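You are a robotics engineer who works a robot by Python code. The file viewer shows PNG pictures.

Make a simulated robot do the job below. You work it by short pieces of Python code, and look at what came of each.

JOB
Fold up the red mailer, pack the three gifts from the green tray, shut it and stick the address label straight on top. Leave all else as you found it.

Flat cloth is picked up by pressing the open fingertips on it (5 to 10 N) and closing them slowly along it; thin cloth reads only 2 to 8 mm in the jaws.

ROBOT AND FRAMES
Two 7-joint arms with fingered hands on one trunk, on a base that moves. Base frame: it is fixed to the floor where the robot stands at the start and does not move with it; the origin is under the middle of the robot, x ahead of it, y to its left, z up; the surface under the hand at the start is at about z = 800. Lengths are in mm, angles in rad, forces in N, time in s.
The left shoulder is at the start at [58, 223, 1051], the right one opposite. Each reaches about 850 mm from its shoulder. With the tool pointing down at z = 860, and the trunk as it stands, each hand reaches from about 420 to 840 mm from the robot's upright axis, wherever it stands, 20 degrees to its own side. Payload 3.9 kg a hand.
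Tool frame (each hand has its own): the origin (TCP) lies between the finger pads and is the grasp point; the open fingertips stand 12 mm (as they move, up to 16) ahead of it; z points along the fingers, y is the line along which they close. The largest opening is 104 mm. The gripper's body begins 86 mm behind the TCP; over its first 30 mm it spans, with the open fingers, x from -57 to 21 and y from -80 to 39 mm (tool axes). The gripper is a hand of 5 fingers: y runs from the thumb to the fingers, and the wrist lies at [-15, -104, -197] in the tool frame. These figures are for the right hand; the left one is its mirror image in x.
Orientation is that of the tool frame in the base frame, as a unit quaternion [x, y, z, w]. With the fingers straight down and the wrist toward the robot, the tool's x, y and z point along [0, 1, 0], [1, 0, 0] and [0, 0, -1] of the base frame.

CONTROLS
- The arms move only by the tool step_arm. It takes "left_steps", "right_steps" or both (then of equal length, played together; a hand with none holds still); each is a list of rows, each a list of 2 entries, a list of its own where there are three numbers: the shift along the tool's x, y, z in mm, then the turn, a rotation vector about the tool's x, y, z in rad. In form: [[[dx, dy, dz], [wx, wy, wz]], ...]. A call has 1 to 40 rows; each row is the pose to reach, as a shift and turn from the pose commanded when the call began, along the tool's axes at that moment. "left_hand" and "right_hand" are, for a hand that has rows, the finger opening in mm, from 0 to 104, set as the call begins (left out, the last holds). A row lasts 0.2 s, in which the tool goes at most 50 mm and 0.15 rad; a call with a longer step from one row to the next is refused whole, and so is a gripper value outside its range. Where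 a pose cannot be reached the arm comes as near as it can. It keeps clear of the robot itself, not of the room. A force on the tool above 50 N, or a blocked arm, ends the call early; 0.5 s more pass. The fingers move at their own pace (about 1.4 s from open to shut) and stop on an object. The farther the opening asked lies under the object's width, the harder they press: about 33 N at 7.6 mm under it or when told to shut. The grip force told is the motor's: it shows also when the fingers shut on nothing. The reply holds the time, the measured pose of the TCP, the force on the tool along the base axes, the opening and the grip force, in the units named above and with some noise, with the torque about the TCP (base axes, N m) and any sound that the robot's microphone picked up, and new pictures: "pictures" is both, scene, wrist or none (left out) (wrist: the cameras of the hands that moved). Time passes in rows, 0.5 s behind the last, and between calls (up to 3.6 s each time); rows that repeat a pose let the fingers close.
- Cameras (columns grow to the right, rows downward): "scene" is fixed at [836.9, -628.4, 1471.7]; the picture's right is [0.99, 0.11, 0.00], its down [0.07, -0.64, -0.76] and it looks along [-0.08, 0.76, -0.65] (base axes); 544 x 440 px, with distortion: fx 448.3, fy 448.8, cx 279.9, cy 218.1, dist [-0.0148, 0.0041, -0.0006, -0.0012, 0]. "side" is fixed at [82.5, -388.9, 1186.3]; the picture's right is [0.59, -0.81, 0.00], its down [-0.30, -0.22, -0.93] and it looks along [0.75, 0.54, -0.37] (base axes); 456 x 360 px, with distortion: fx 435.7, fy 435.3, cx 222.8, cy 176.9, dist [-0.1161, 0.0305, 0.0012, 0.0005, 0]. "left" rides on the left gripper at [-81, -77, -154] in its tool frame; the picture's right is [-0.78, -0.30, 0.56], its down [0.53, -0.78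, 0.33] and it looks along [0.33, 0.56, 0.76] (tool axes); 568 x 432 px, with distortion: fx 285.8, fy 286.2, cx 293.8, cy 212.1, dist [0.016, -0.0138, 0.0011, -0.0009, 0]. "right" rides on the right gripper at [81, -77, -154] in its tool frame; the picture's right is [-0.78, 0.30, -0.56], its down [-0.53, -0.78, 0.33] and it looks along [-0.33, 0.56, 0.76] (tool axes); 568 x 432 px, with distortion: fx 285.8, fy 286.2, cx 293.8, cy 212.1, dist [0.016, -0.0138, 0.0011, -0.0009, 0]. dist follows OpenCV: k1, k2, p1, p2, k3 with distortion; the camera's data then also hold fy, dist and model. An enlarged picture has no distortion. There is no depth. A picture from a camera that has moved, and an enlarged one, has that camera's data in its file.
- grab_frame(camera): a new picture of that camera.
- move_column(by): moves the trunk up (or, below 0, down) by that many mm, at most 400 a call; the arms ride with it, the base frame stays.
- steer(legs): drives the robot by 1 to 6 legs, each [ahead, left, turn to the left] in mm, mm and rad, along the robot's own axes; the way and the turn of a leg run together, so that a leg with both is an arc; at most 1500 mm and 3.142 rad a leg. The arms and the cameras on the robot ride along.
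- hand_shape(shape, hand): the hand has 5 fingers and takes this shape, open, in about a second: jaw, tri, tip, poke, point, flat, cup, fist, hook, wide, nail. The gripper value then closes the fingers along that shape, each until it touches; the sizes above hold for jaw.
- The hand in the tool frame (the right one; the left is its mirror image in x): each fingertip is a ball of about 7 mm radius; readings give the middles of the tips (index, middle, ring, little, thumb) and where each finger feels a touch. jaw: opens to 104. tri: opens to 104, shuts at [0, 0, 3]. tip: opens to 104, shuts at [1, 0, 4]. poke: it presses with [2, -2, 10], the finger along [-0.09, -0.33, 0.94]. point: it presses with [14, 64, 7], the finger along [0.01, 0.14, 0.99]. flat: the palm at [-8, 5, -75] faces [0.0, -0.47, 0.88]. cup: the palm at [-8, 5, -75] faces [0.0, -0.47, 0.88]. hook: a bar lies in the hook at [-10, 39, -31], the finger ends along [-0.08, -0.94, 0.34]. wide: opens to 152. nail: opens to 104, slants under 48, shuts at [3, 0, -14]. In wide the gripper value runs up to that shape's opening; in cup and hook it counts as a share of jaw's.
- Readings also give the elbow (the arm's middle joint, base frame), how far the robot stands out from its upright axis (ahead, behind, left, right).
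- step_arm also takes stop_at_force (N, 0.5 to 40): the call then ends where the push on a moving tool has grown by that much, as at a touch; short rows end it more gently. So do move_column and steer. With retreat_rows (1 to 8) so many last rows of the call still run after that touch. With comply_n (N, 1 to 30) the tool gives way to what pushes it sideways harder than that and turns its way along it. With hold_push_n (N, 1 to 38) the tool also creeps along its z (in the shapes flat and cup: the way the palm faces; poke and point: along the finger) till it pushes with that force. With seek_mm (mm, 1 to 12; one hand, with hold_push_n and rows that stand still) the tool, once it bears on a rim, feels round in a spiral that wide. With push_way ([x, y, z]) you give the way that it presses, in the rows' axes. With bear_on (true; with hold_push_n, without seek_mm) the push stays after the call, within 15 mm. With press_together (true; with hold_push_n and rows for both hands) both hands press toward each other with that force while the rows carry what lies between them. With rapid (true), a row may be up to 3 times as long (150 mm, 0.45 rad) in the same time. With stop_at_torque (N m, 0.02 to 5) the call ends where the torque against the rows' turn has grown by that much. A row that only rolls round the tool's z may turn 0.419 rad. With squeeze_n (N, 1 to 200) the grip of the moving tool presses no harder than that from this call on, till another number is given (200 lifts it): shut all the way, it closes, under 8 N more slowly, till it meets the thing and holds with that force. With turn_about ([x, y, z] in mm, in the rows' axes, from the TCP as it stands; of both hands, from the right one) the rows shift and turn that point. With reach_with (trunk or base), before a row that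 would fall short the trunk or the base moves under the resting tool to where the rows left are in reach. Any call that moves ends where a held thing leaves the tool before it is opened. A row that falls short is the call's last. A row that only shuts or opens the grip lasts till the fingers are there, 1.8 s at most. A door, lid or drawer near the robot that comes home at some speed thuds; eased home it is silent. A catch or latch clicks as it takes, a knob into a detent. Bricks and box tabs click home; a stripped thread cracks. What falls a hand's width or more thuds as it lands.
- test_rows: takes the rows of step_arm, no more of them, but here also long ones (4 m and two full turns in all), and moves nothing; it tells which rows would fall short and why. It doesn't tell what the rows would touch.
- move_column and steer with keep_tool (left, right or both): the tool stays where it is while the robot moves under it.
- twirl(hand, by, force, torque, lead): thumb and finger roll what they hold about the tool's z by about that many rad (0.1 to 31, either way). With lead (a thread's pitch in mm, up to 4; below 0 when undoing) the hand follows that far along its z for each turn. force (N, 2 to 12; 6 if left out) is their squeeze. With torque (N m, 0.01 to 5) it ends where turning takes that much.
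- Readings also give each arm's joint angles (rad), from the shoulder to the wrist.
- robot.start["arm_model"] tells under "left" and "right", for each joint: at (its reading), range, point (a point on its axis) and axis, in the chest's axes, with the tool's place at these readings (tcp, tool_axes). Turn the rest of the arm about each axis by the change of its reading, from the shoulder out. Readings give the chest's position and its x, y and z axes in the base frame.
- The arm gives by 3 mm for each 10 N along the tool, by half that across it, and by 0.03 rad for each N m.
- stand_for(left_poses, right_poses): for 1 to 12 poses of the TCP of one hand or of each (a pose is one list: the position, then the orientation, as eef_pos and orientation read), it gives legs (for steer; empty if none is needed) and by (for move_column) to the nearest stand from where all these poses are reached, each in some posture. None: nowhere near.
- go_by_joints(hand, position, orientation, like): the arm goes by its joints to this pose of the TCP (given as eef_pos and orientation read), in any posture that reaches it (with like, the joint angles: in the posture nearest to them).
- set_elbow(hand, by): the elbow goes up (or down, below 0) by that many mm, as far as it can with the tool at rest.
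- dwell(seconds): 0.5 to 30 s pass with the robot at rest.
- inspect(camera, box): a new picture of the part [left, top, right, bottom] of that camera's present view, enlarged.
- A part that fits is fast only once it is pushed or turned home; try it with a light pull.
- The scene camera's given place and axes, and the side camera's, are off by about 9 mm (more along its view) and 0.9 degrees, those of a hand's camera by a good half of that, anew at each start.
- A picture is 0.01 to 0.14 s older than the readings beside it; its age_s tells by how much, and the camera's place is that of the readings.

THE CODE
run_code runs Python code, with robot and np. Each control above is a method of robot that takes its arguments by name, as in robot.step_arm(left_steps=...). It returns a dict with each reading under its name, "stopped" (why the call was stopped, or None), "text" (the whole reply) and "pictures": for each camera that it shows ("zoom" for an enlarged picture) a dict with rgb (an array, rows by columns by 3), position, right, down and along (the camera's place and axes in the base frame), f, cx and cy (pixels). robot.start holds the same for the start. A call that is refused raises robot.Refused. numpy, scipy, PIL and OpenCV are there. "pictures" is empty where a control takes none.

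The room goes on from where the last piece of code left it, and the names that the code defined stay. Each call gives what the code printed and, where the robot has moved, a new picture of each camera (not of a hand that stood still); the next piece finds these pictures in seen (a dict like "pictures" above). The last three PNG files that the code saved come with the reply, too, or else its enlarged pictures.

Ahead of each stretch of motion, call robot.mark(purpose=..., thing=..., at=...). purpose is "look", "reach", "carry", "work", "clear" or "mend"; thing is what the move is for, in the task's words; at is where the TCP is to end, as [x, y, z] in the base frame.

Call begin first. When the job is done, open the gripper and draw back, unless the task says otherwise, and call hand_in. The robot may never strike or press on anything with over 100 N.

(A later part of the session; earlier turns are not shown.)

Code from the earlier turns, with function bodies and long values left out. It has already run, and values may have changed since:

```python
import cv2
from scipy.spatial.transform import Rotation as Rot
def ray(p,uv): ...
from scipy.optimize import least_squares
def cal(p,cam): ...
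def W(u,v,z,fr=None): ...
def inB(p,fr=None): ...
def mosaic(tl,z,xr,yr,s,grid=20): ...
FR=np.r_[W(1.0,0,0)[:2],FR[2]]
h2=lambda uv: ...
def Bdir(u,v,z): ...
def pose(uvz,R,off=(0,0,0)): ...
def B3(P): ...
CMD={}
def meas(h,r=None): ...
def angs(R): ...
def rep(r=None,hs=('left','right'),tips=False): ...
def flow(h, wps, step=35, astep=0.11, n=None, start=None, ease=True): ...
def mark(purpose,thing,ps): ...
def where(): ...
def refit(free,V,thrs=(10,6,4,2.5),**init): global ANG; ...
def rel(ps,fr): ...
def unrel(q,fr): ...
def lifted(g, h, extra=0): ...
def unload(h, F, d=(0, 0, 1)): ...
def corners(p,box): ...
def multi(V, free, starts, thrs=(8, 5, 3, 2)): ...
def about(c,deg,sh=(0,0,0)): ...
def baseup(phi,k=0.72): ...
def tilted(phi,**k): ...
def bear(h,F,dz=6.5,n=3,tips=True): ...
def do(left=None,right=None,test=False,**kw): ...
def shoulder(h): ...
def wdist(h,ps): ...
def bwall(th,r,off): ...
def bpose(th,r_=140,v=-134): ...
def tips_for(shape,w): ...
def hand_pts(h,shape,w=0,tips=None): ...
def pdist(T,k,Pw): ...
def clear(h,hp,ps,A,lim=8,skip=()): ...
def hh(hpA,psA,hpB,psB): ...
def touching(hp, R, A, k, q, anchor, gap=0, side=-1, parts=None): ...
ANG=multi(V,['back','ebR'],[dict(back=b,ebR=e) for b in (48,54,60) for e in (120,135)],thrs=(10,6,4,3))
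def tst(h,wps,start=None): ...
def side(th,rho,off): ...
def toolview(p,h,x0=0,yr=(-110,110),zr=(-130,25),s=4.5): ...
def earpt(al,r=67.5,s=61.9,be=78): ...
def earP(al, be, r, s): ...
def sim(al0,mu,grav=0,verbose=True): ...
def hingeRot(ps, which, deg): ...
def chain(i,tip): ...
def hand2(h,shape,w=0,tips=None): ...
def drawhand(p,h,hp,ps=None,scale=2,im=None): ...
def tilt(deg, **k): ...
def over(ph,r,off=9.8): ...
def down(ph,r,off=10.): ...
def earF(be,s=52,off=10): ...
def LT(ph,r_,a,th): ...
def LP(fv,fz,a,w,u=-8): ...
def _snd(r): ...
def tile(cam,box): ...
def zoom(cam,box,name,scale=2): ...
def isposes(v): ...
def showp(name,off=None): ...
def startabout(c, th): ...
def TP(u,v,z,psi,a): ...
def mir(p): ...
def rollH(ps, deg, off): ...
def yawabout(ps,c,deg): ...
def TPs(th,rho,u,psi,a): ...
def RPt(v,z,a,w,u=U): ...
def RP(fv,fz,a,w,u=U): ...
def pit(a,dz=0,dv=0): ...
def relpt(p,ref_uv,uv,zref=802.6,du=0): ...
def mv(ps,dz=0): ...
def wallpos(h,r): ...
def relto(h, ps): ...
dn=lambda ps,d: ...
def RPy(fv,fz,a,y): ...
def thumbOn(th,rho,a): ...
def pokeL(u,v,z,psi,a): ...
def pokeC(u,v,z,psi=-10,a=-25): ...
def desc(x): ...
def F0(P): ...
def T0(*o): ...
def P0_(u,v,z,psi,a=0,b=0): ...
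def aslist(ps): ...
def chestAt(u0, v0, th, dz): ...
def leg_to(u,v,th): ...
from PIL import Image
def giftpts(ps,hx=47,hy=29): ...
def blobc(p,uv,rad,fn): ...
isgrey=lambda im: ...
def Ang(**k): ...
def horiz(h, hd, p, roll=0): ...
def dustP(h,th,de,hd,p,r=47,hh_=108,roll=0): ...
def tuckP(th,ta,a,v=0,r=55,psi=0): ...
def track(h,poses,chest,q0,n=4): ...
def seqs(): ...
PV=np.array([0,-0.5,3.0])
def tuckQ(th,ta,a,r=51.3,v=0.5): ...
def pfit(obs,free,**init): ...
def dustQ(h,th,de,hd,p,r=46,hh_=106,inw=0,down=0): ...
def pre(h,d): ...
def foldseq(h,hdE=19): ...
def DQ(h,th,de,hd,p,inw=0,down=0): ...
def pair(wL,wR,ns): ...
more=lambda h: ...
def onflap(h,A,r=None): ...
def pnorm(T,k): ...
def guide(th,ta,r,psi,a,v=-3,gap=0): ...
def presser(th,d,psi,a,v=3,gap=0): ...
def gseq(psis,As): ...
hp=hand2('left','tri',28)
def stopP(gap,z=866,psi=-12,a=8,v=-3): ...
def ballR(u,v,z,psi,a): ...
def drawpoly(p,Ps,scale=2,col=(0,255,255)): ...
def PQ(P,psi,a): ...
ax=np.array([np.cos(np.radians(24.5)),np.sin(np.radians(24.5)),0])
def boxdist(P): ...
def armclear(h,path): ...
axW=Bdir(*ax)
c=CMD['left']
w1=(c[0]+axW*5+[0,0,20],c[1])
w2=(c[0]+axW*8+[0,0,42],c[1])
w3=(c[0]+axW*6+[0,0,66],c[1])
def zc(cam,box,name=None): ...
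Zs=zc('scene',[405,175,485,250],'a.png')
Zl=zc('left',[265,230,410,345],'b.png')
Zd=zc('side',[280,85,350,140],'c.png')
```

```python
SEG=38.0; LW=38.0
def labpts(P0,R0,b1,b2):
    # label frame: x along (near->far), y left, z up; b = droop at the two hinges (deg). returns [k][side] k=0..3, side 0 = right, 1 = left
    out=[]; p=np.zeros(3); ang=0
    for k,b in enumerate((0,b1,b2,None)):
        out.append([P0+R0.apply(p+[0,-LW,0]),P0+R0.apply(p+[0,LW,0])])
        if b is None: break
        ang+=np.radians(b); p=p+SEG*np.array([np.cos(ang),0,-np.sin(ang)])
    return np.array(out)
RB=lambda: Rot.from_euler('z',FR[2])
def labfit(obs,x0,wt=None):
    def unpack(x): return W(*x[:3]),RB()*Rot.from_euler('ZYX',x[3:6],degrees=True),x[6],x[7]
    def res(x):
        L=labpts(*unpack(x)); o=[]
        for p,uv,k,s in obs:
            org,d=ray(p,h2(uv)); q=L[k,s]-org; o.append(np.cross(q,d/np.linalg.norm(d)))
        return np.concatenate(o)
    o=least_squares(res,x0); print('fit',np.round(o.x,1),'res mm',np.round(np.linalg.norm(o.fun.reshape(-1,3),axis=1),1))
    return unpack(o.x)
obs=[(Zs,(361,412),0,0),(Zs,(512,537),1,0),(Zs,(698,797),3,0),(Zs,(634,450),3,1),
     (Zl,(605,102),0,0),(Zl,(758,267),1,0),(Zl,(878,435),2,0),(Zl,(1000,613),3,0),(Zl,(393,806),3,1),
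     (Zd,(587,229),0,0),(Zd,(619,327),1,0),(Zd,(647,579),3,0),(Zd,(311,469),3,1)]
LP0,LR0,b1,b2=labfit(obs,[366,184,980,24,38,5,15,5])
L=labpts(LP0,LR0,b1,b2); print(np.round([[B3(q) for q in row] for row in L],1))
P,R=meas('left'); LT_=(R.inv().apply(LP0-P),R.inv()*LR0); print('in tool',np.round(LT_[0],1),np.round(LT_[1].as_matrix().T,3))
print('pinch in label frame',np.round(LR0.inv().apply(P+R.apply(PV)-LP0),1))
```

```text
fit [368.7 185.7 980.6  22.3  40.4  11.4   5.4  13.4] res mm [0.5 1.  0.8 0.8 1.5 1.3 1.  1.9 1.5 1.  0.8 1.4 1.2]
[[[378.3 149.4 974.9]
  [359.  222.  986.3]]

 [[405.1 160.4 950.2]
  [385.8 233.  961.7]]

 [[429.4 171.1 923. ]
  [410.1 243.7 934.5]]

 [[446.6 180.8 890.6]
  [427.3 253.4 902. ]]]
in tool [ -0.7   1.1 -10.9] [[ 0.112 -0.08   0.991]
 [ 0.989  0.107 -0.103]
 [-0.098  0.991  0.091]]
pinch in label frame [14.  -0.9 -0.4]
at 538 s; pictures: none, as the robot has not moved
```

```python
SC8=zc('scene',[125,195,285,340])
m=np.array(mosaic([inB(SC8,FR)],876,(-100,100),(-135,135),4,10)); Image.fromarray(m).save('a.png')
def labhand(pinch,p1,yaw=0,roll=0):
    Rl=RB()*Rot.from_euler('ZYX',[yaw,p1,roll],degrees=True); R=Rl*LT_[1].inv()
    return (W(*pinch)-R.apply(PV),R)
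T1=labhand((-28,0,948),19); T2=labhand((-38,0,896),37)
print(angs(T1[1]),angs(T2[1]))
pathL=flow('left',[pose((300,160,990),(10,-58)),labhand((130,70,985),26,4),labhand((-5,8,965),20),T1],step=40,astep=0.12)
Rp=ballR(62,-125,945,72,-32)
pathR=flow('right',[pose((-15,-165,945),(35,-42)),Rp],n=len(pathL)-3); pathR+=[Rp]*3
armclear('left',pathL[1::2]+[T2]); armclear('right',pathR[1::3]+[ballR(40,0,884,72,-35)])
t=do(left=pathL+[T2],right=pathR+[ballR(40,0,884,72,-35)],test=True)
print(clear('left',hand2('left','tri',1),T2,ANG,lim=14))
```

```text
[ 23.4 -74.4 -28.6] [ 11.4 -57.1 -15.5]
[326. 171. 987.] [ 11.4 -56.6  -0.1] wrist 134 fore 134 cam 160 thb 173 zmin 990 err 0 el [-117.  347. 1016.]
[259. 141. 990.] [ 11.5 -60.4  -4. ] wrist 118 fore 118 cam 125 thb 124 zmin 985 err 0 el [-159.  356.  979.]
[195. 106. 989.] [ 14.9 -64.2 -11.5] wrist 100 fore 97 cam 114 thb 98 zmin 976 err 0 el [-201.  349.  946.]
[130.  72. 987.] [ 20.2 -67.7 -20.8] wrist 81 fore 80 cam 103 thb 87 zmin 958 err 0 el [-239.  342.  924.]
[ 64.  40. 981.] [ 20.9 -70.4 -23.7] wrist 96 fore 96 cam 93 thb 76 zmin 942 err 0 el [-277.  331.  907.]
[ -2.  11. 968.] [ 21.9 -73.2 -26.8] wrist 141 fore 141 cam 114 thb 65 zmin 917 err 0 el [-312.  321.  897.]
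[-31.   0. 949.] [ 23.4 -74.4 -28.6] wrist 163 fore 163 cam 129 thb 69 zmin 894 err 0 el [-328.  316.  894.]
[-40.   0. 898.] [ 11.4 -57.1 -15.5] wrist 182 fore 182 cam 139 thb 78 zmin 898 err 0 el [-359.  311.  892.]
[ -43. -159.  937.] [ 16.9 -45.8  -0.2] wrist 230 fore 230 cam 179 thb 129 zmin 962 err 0 el [-473. -428.  954.]
[ -10. -165.  945.] [ 37.8 -41.3  -0.3] wrist 247 fore 247 cam 184 thb 151 zmin 980 err 0 el [-396. -497. 1065.]
[  31. -150.  947.] [ 58.8 -35.7  -0.9] wrist 265 fore 265 cam 190 thb 165 zmin 992 err 0 el [-299. -477. 1162.]
[  63. -128.  948.] [ 72. -32.  -0.] wrist 265 fore 265 cam 200 thb 161 zmin 1000 err 0 el [-256. -429. 1125.]
[  63. -128.  948.] [ 72. -32.   0.] wrist 265 fore 265 cam 200 thb 161 zmin 1000 err 0 el [-257. -429. 1120.]
[ 41.  -3. 887.] [ 72. -35.   0.] wrist 133 fore 133 cam 91 thb 55 zmin 933 err 0 el [-240. -374. 1066.]
15 rows: every row is in reach
left fingertips at the last pose, as now bent (base frame): [[602.0, -33.0, 900.0], [607.0, -17.0, 900.0], [552.0, 22.0, 924.0], [552.0, 34.0, 924.0], [597.0, -24.0, 892.0]]
right fingertips at the last pose, as now bent (base frame): [[674.0, -49.0, 882.0], [667.0, -80.0, 921.0], [677.0, -95.0, 926.0], [684.0, -106.0, 930.0], [657.0, -68.0, 917.0]]
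['lid-thumb 6(271,0,out)']
at 538 s; pictures: scene, side, a.png
```

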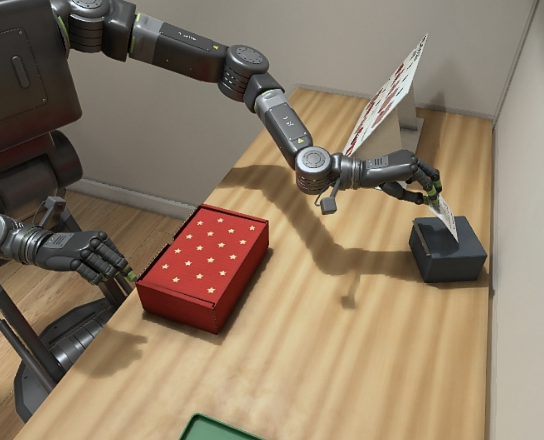

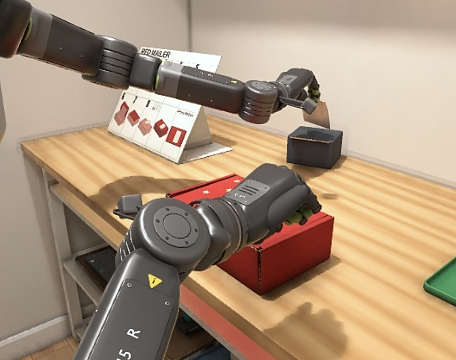

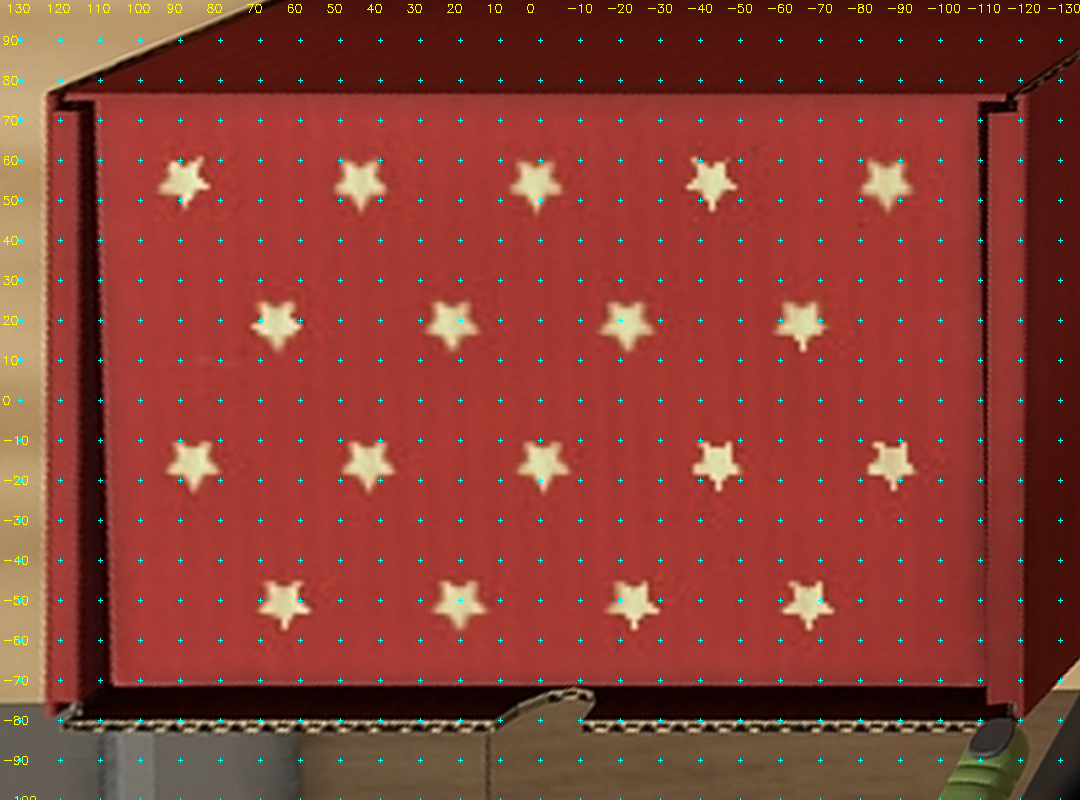

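```python
T1=labhand((-26,1,952),19)
pathL=flow('left',[pose((300,160,992),(10,-58)),labhand((130,70,990),26,4),labhand((-3,9,968),20),T1],step=38,astep=0.12)
pathR=flow('right',[pose((-15,-165,945),(35,-42)),Rp],n=len(pathL)-3); pathR+=[Rp]*3
mark('carry','address label',T2)
r=do(left=pathL,right=pathR,quiet=True)
rep(tips=True)
Zs=zc('scene',[160,190,270,290],'a.png'); Zl=zc('left',[265,215,455,360],'b.png'); Zr=zc('right',[40,130,300,330],'c.png')
```

```text
l t 542.0 tcp [-29.3   1.8 950.6] ang [ 23.4 -74.6 -28.9] F [ 0.2 -0.   0.3] w 0.0 g 10.1 q [0.35, 0.57, -1.42, 2.02, -1.56, -1.72, 1.72]
   tips [[-24.7, -5.5, 953.8], [-24.2, 11.4, 954.6], [-92.4, 33.1, 959.2], [-94.9, 45.8, 957.6], [-28.5, 1.0, 945.5]]
r t 542.0 tcp [  63.6 -128.4  948. ] ang [ 72.1 -32.    0.1] F [ 0.  -1.1 -0.3] w 0.1 g 0.1 q [1.64, 0.35, -2.18, 1.22, 0.3, 0.75, 1.18]
   tips [[60.9, -127.6, 945.3], [63.7, -158.4, 984.9], [76.7, -169.0, 991.1], [86.9, -177.4, 994.1], [50.2, -149.9, 981.4]]
   > left_touch: [[-7.5, 0.1, 3.1], [10.3, 1.6, 2.5], -, -, [-1.1, -0.1, 3.3]]
   > left joints allow a turn about the tool's z of: [1.92, -2.094]
   > right joints allow a turn about the tool's z of: [4.014, -1.396]
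at 542 s; pictures: scene, right, left, side, a.png, b.png, c.png
```

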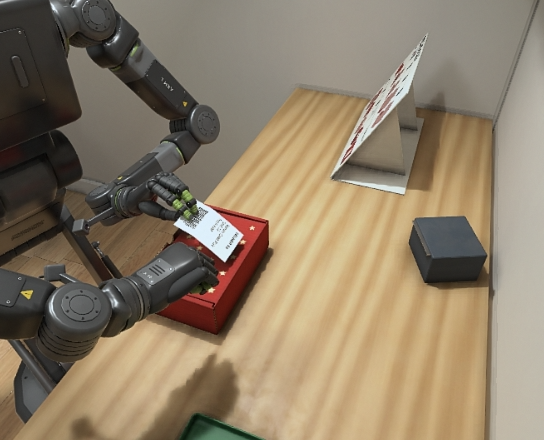

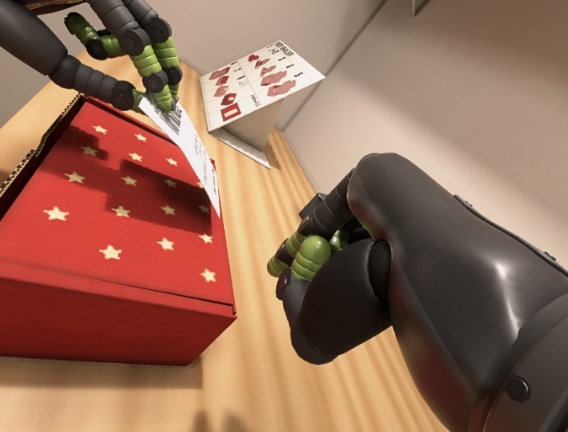

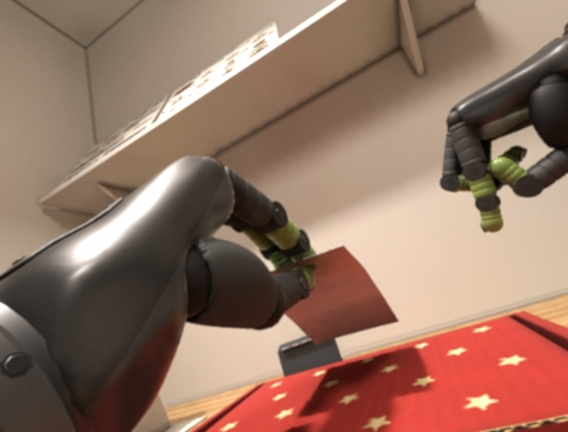

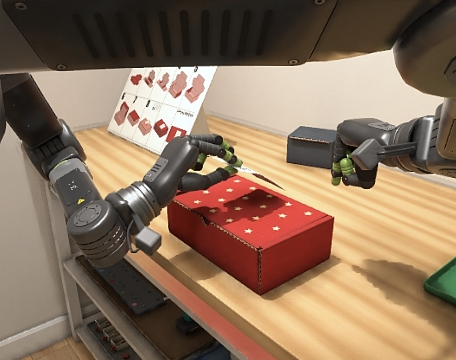

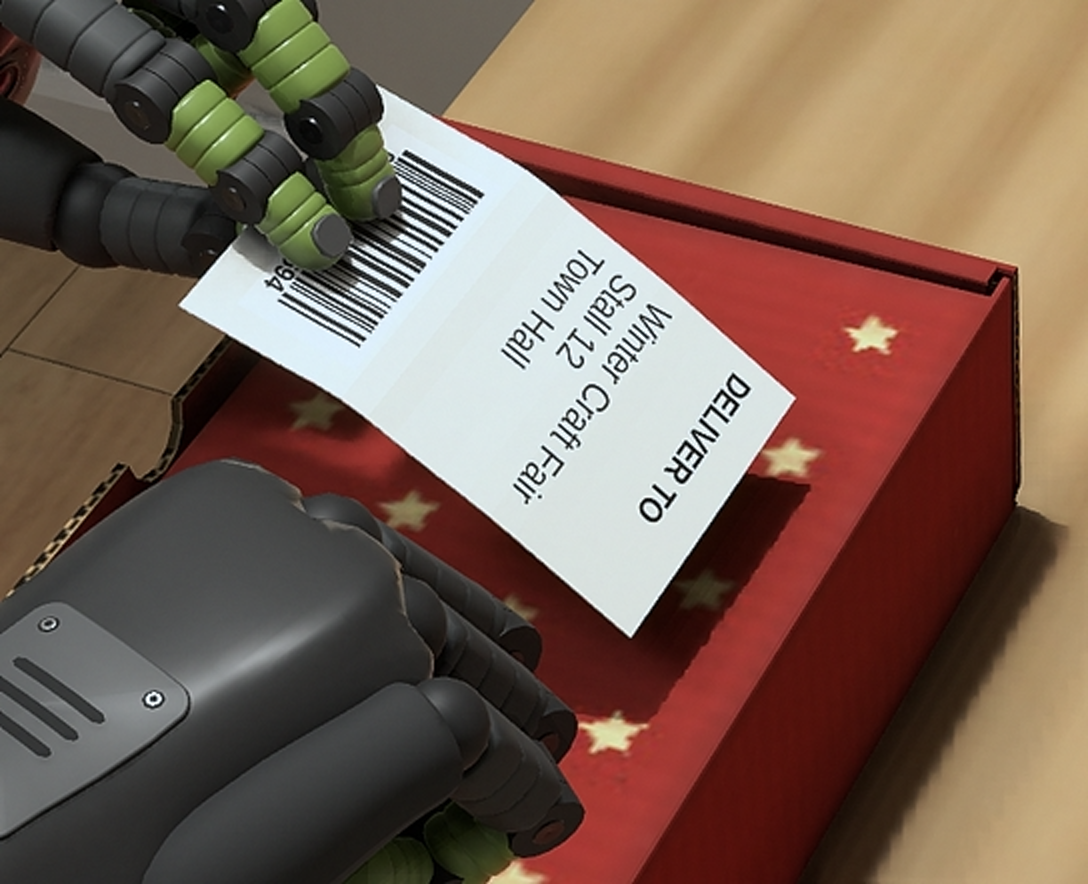

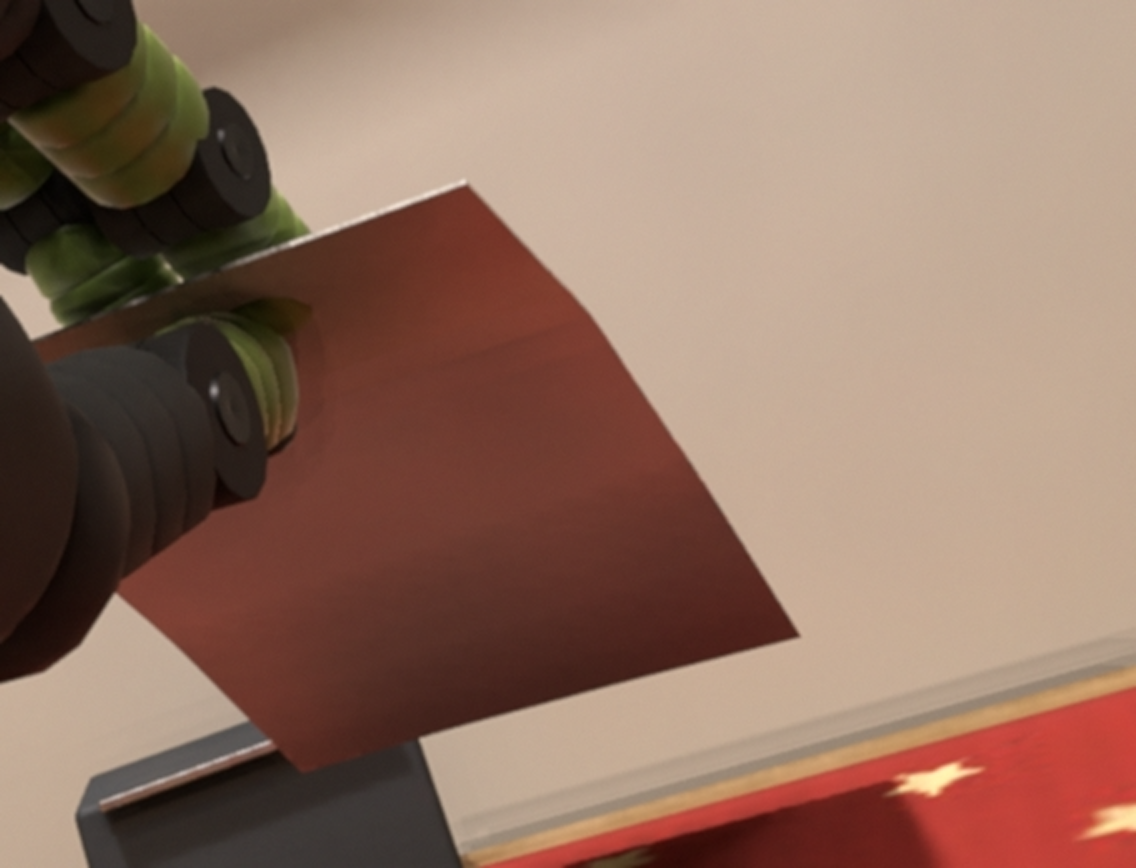

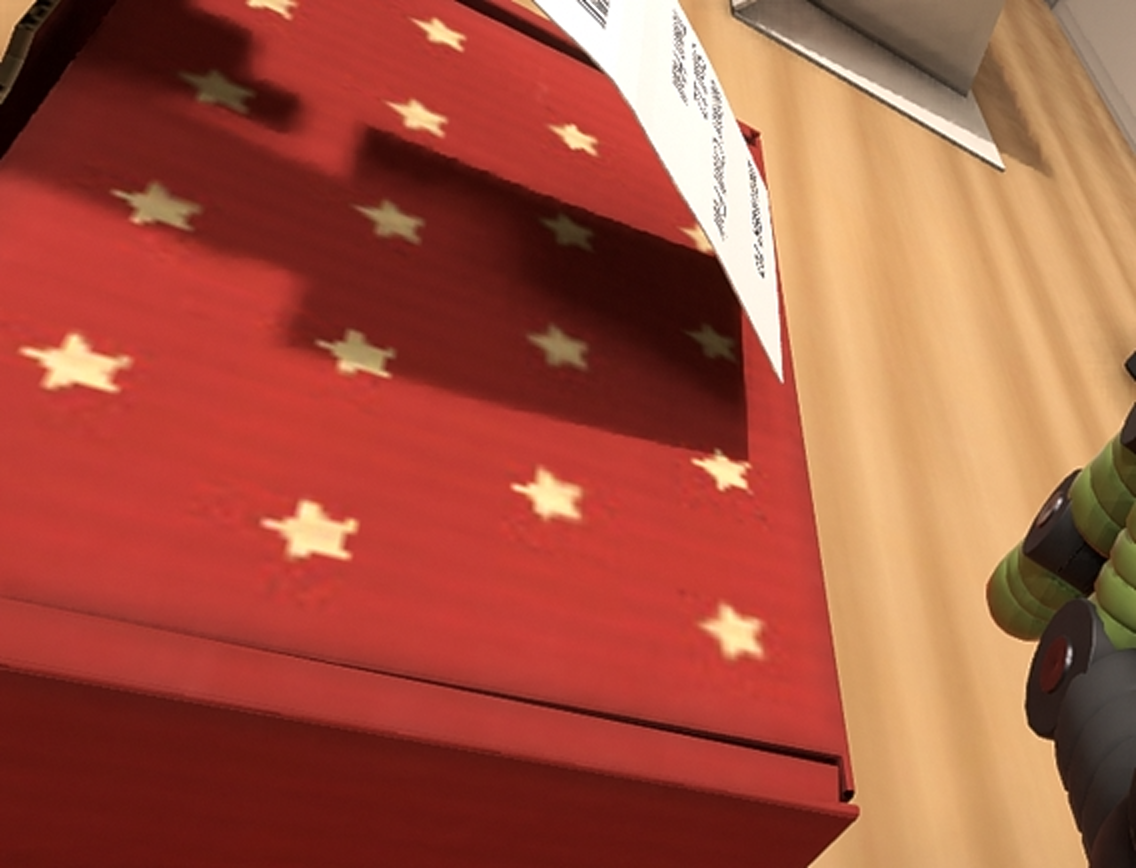

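```python
import inspect as _i
obs=[(Zs,(181,305),0,0),(Zs,(362,417),1,0),(Zs,(535,173),1,1),(Zs,(632,637),3,0),(Zs,(795,399),3,1),
     (Zl,(467,182),0,0),(Zl,(586,313),1,0),(Zl,(799,636),3,0),(Zl,(303,772),3,1),
     (Zr,(618,90),1,0),(Zr,(783,381),3,0),(Zr,(768,192),3,1)]
LF=labfit(obs,[-40,1,955,0,19,0,15,5])
L=labpts(*LF); print(np.round(B3(L.reshape(-1,3)),1))
print(LW,SEG)
for nm,p in (('a',Zs),('b',Zl),('c',Zr)):
    poly=[L[k,0] for k in range(4)]+[L[k,1] for k in (3,2,1,0)]
    Image.fromarray(drawpoly(p,poly)).save(nm+'.png')
rep(tips=True)
```

```text
fit [-3.51e+01  3.20e+00  9.58e+02 -7.00e-01  2.35e+01  1.60e+00 -1.00e+00
  2.87e+01] res mm [1.5 3.1 0.7 0.4 0.2 0.5 2.4 1.1 1.  1.9 0.8 1.6]
[[-3.600e+01 -3.480e+01  9.570e+02]
 [-3.430e+01  4.110e+01  9.589e+02]
 [-1.200e+00 -3.530e+01  9.419e+02]
 [ 6.000e-01  4.070e+01  9.438e+02]
 [ 3.390e+01 -3.570e+01  9.273e+02]
 [ 3.570e+01  4.020e+01  9.292e+02]
 [ 5.770e+01 -3.550e+01  8.977e+02]
 [ 5.950e+01  4.040e+01  8.996e+02]]
38.0 38.0
l t 542.0 tcp [-29.3   1.8 950.6] ang [ 23.4 -74.6 -28.9] F [ 0.2 -0.   0.3] w 0.0 g 10.1 q [0.35, 0.57, -1.42, 2.02, -1.56, -1.72, 1.72]
   tips [[-24.7, -5.5, 953.8], [-24.2, 11.4, 954.6], [-92.4, 33.1, 959.2], [-94.9, 45.8, 957.6], [-28.5, 1.0, 945.5]]
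r t 542.0 tcp [  63.6 -128.4  948. ] ang [ 72.1 -32.    0.1] F [ 0.  -1.1 -0.3] w 0.1 g 0.1 q [1.64, 0.35, -2.18, 1.22, 0.3, 0.75, 1.18]
   tips [[60.9, -127.6, 945.3], [63.7, -158.4, 984.9], [76.7, -169.0, 991.1], [86.9, -177.4, 994.1], [50.2, -149.9, 981.4]]
   > left_touch: [[-7.5, 0.1, 3.1], [10.3, 1.6, 2.5], -, -, [-1.1, -0.1, 3.3]]
   > left joints allow a turn about the tool's z of: [1.92, -2.094]
   > right joints allow a turn about the tool's z of: [4.014, -1.396]
at 542 s; pictures: a.png, b.png, c.png
```

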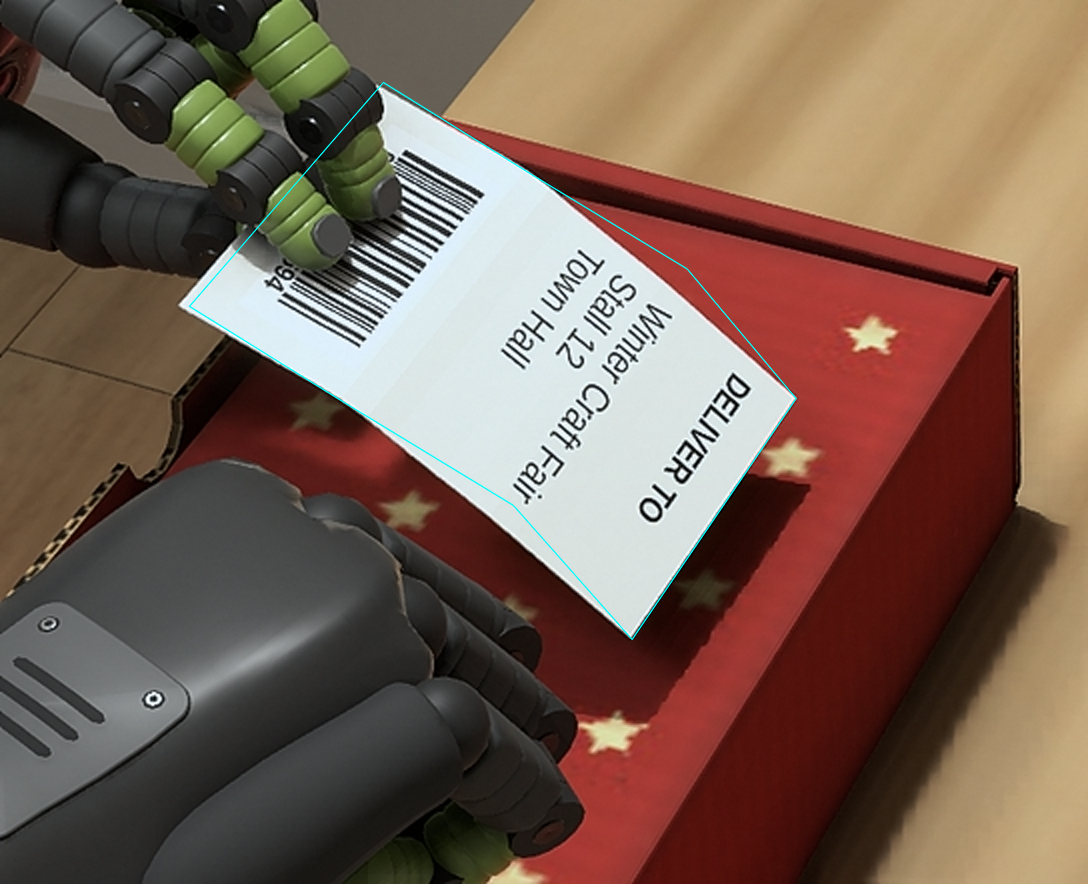

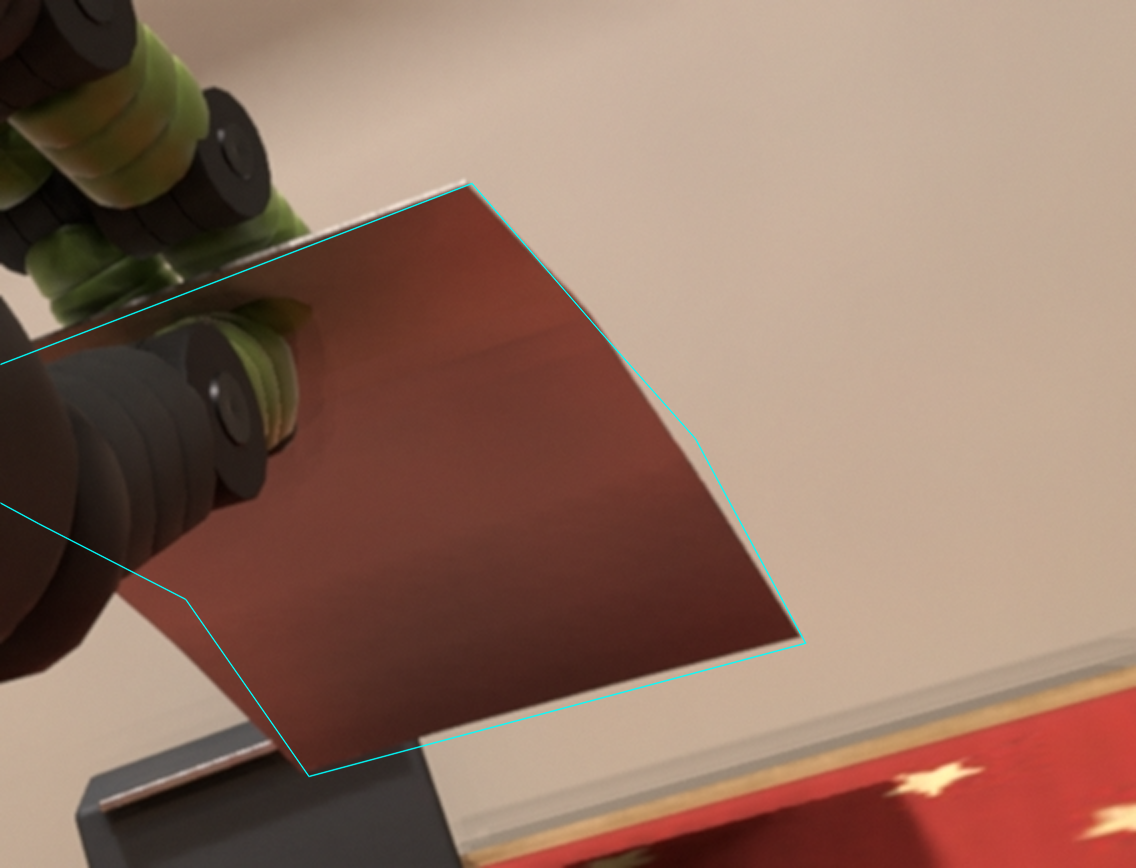

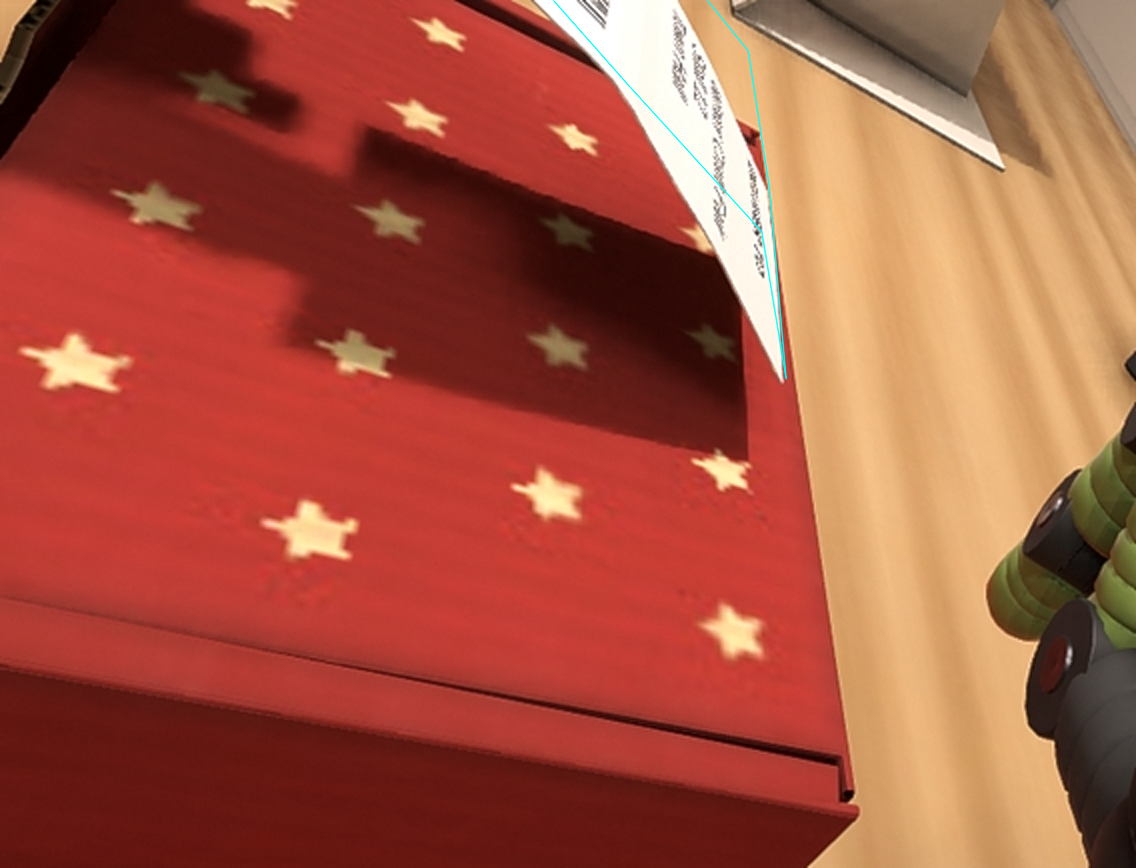

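```python
def labfit2(obs,edges,x0,fixL=False):
    global SEG,LW
    def unpack(x): return W(*x[:3]),RB()*Rot.from_euler('ZYX',x[3:6],degrees=True),x[6],x[7]
    def pts(x):
        global SEG,LW
        SEG,LW=x[8],x[9]; return labpts(*unpack(x))
    def res(x):
        L=pts(x); o=[]
        for p,uv,k,s in obs:
            org,d=ray(p,h2(uv)); q=L[k,s]-org; o+=list(np.cross(q,d/np.linalg.norm(d)))
        for p,uv,k,s in edges:   # point on the edge between k and k+1
            org,d=ray(p,h2(uv)); e=L[k+1,s]-L[k,s]; n=np.cross(d,e); n/=np.linalg.norm(n); o.append(2*n@(L[k,s]-org))
        o+=[(x[8]-38)*(5 if fixL else .2),(x[9]-38)*(5 if fixL else .2)]
        return np.array(o)
    o=least_squares(res,x0); L=pts(o.x); print('fit',np.round(o.x,1),'rms',np.round(np.sqrt(np.mean(o.fun**2)),2))
    SEG=LW=38.
    return o.x,L
ob2=[o for o in obs if o[2]!=1]
edges=[(Zs,(275,363),0,0),(Zs,(430,462),1,0),(Zs,(570,582),2,0),(Zs,(460,128),0,1),(Zs,(600,228),1,1),(Zs,(740,348),2,1),
       (Zl,(530,250),0,0),(Zl,(640,388),1,0),(Zl,(750,556),2,0),(Zl,(210,680),2,1),(Zr,(665,170),1,0),(Zr,(745,312),2,0)]
x,L=labfit2(ob2,edges,[-38,2,956,0,20,0,15,5,38,38]); print(np.round(B3(L.reshape(-1,3)),1))
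for nm,p in (('a',Zs),('b',Zl),('c',Zr)):
    poly=[L[k,0] for k in range(4)]+[L[k,1] for k in (3,2,1,0)]
    Image.fromarray(drawpoly(p,poly)).save(nm+'.png')
```

```text
fit [-3.680e+01  3.200e+00  9.582e+02 -7.000e-01  2.250e+01  2.200e+00
  1.350e+01  1.800e+00  3.780e+01  3.800e+01] rms 0.9
[[-3.780e+01 -3.480e+01  9.569e+02]
 [-3.580e+01  4.110e+01  9.596e+02]
 [-2.900e+00 -3.520e+01  9.425e+02]
 [-9.000e-01  4.070e+01  9.451e+02]
 [ 2.770e+01 -3.520e+01  9.203e+02]
 [ 2.970e+01  4.070e+01  9.230e+02]
 [ 5.770e+01 -3.520e+01  8.972e+02]
 [ 5.960e+01  4.070e+01  8.998e+02]]
at 542 s; pictures: a.png, b.png, c.png
```

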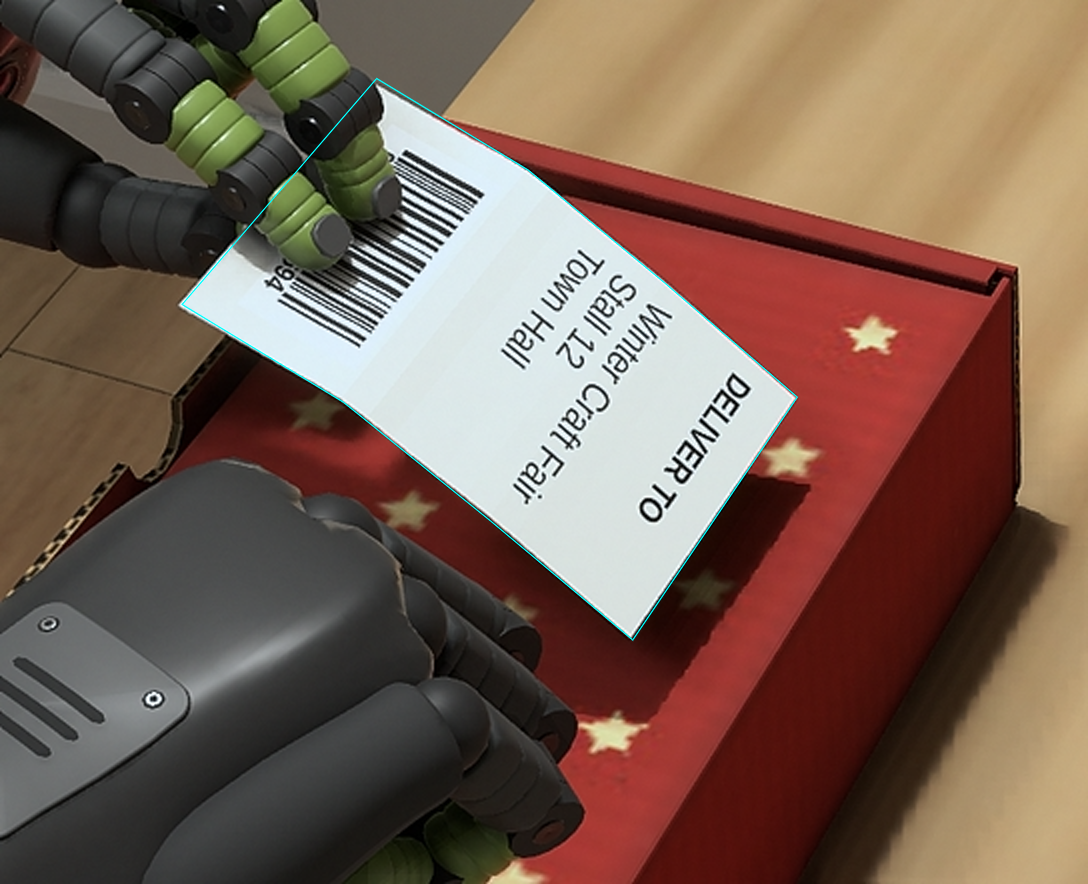

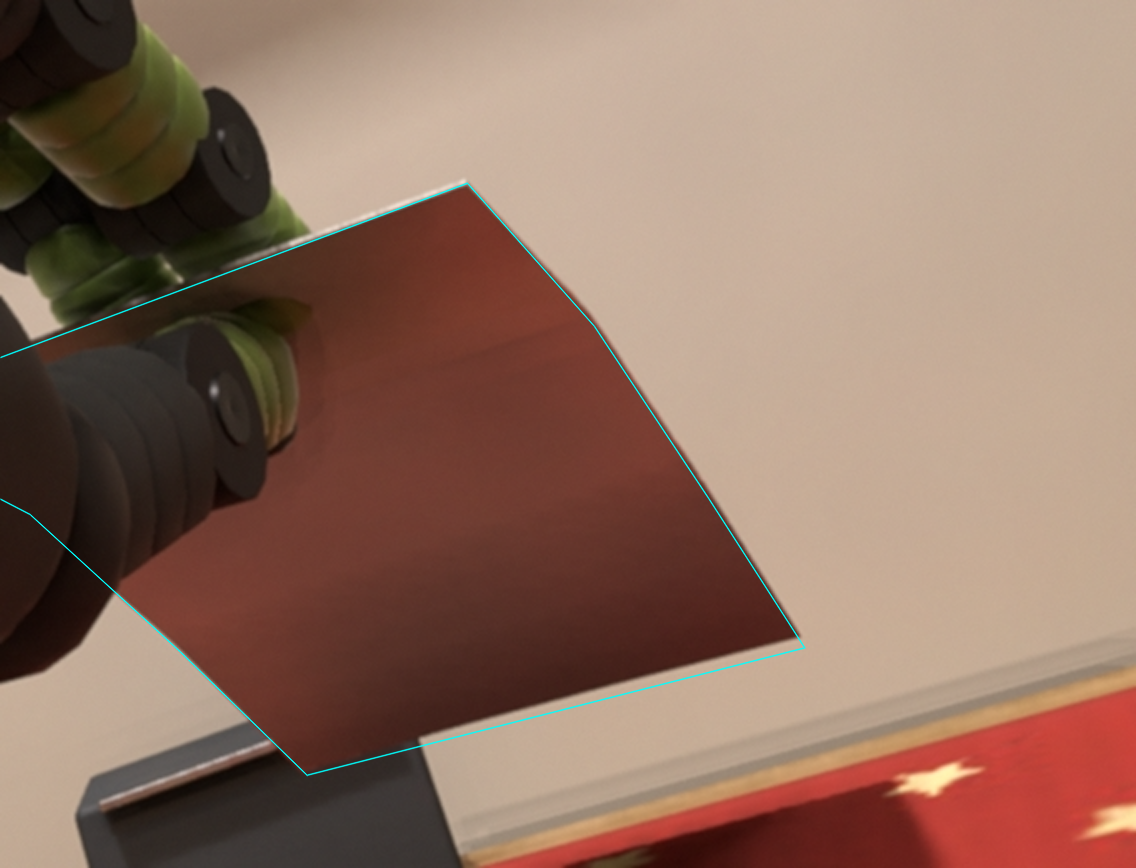

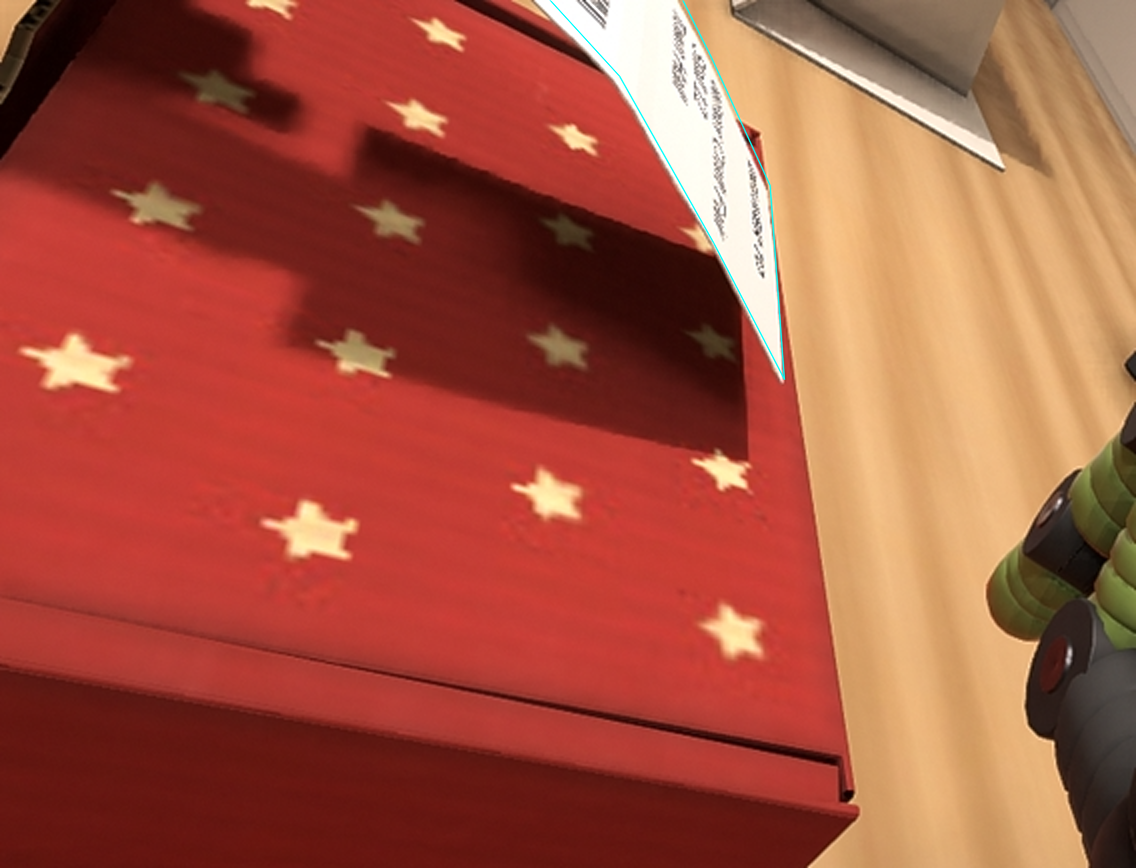

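```python
from scipy.optimize import brentq
lidz=lambda u: 873+(u+74.5)/151*4.4
def chain(p1,N):
    b=np.array([13.5,3.])
    for _ in range(200):
        a1=np.radians(p1+b[0]); a2=np.radians(p1+b[0]+b[1])
        t2=19*np.cos(a2)-N*38*np.cos(a2); t1=19*np.cos(a1)+38*np.cos(a1)+19*np.cos(a2)-N*(38*np.cos(a1)+38*np.cos(a2))
        b=.8*b+.2*np.array([t1,t2])/4.53
    a=np.radians([p1,p1+b[0],p1+b[0]+b[1]]); l=np.array([24,38,38])
    return np.cumsum(l*np.cos(a)),np.cumsum(l*np.sin(a)),b
for z,p1 in ((931,22.5),(925,25),(918,28),(911,31),(904,35),(899,38),(897,40)):
    try: N=brentq(lambda N: z-chain(p1,N)[1][-1]-877.2,-.2,6)
    except Exception as e: print(z,e); continue
    du,dz,b=chain(p1,N); print(z,p1,'N',round(N,2),'pinch u',round(58.5-du[-1],1),'z',np.round(z-dz,1),np.round(b,1))
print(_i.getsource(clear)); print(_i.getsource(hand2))
T2=labhand((-39,-1,896),36,0.7,-2)
print(angs(T2[1]),B3(T2[0]))
hp=hand2('left','tri',0); print(type(hp), np.array(hp).shape if not isinstance(hp,tuple) else [np.shape(a) for a in hp]); print(ANG)
```

```text
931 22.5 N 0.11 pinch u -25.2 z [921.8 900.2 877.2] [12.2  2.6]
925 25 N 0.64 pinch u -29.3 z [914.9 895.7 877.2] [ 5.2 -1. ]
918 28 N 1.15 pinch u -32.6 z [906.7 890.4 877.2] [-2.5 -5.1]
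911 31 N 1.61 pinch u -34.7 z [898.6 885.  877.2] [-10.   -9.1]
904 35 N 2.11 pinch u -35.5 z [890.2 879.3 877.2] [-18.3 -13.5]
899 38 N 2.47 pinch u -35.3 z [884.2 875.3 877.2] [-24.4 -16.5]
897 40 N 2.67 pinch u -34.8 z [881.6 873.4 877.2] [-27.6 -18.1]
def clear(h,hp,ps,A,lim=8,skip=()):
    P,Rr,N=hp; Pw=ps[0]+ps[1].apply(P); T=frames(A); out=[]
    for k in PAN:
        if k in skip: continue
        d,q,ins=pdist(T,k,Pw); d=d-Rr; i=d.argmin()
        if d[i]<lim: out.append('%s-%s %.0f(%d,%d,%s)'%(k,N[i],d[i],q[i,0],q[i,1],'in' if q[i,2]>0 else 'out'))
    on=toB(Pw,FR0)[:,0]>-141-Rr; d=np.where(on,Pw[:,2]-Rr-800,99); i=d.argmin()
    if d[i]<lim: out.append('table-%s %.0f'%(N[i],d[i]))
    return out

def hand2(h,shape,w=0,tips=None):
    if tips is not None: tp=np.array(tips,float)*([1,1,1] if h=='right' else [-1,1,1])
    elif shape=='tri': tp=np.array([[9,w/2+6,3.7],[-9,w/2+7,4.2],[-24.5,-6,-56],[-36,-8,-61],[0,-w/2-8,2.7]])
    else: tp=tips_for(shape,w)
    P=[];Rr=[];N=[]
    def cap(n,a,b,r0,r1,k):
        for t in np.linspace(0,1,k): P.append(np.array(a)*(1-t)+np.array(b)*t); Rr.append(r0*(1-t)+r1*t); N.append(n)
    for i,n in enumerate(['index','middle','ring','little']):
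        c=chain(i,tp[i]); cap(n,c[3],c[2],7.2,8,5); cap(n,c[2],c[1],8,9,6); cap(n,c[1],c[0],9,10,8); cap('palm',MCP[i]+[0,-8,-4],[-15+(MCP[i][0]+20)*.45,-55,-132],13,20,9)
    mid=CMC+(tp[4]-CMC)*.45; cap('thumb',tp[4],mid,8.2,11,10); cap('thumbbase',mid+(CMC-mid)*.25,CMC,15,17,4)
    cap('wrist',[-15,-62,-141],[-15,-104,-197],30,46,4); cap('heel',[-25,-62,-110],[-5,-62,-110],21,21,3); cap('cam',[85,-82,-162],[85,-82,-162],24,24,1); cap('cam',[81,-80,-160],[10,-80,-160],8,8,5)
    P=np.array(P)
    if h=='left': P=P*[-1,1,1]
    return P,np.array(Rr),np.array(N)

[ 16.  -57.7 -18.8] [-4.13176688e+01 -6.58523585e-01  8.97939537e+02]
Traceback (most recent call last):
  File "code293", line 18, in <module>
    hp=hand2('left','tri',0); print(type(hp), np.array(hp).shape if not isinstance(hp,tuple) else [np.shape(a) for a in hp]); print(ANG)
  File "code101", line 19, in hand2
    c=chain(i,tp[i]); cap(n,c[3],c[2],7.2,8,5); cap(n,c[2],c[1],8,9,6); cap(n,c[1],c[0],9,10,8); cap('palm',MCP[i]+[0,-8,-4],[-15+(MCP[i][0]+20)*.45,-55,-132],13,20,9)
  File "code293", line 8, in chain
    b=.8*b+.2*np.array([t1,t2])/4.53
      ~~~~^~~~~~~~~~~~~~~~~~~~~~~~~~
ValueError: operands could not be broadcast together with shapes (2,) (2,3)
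at 542 s; pictures: none, as the robot has not moved
```

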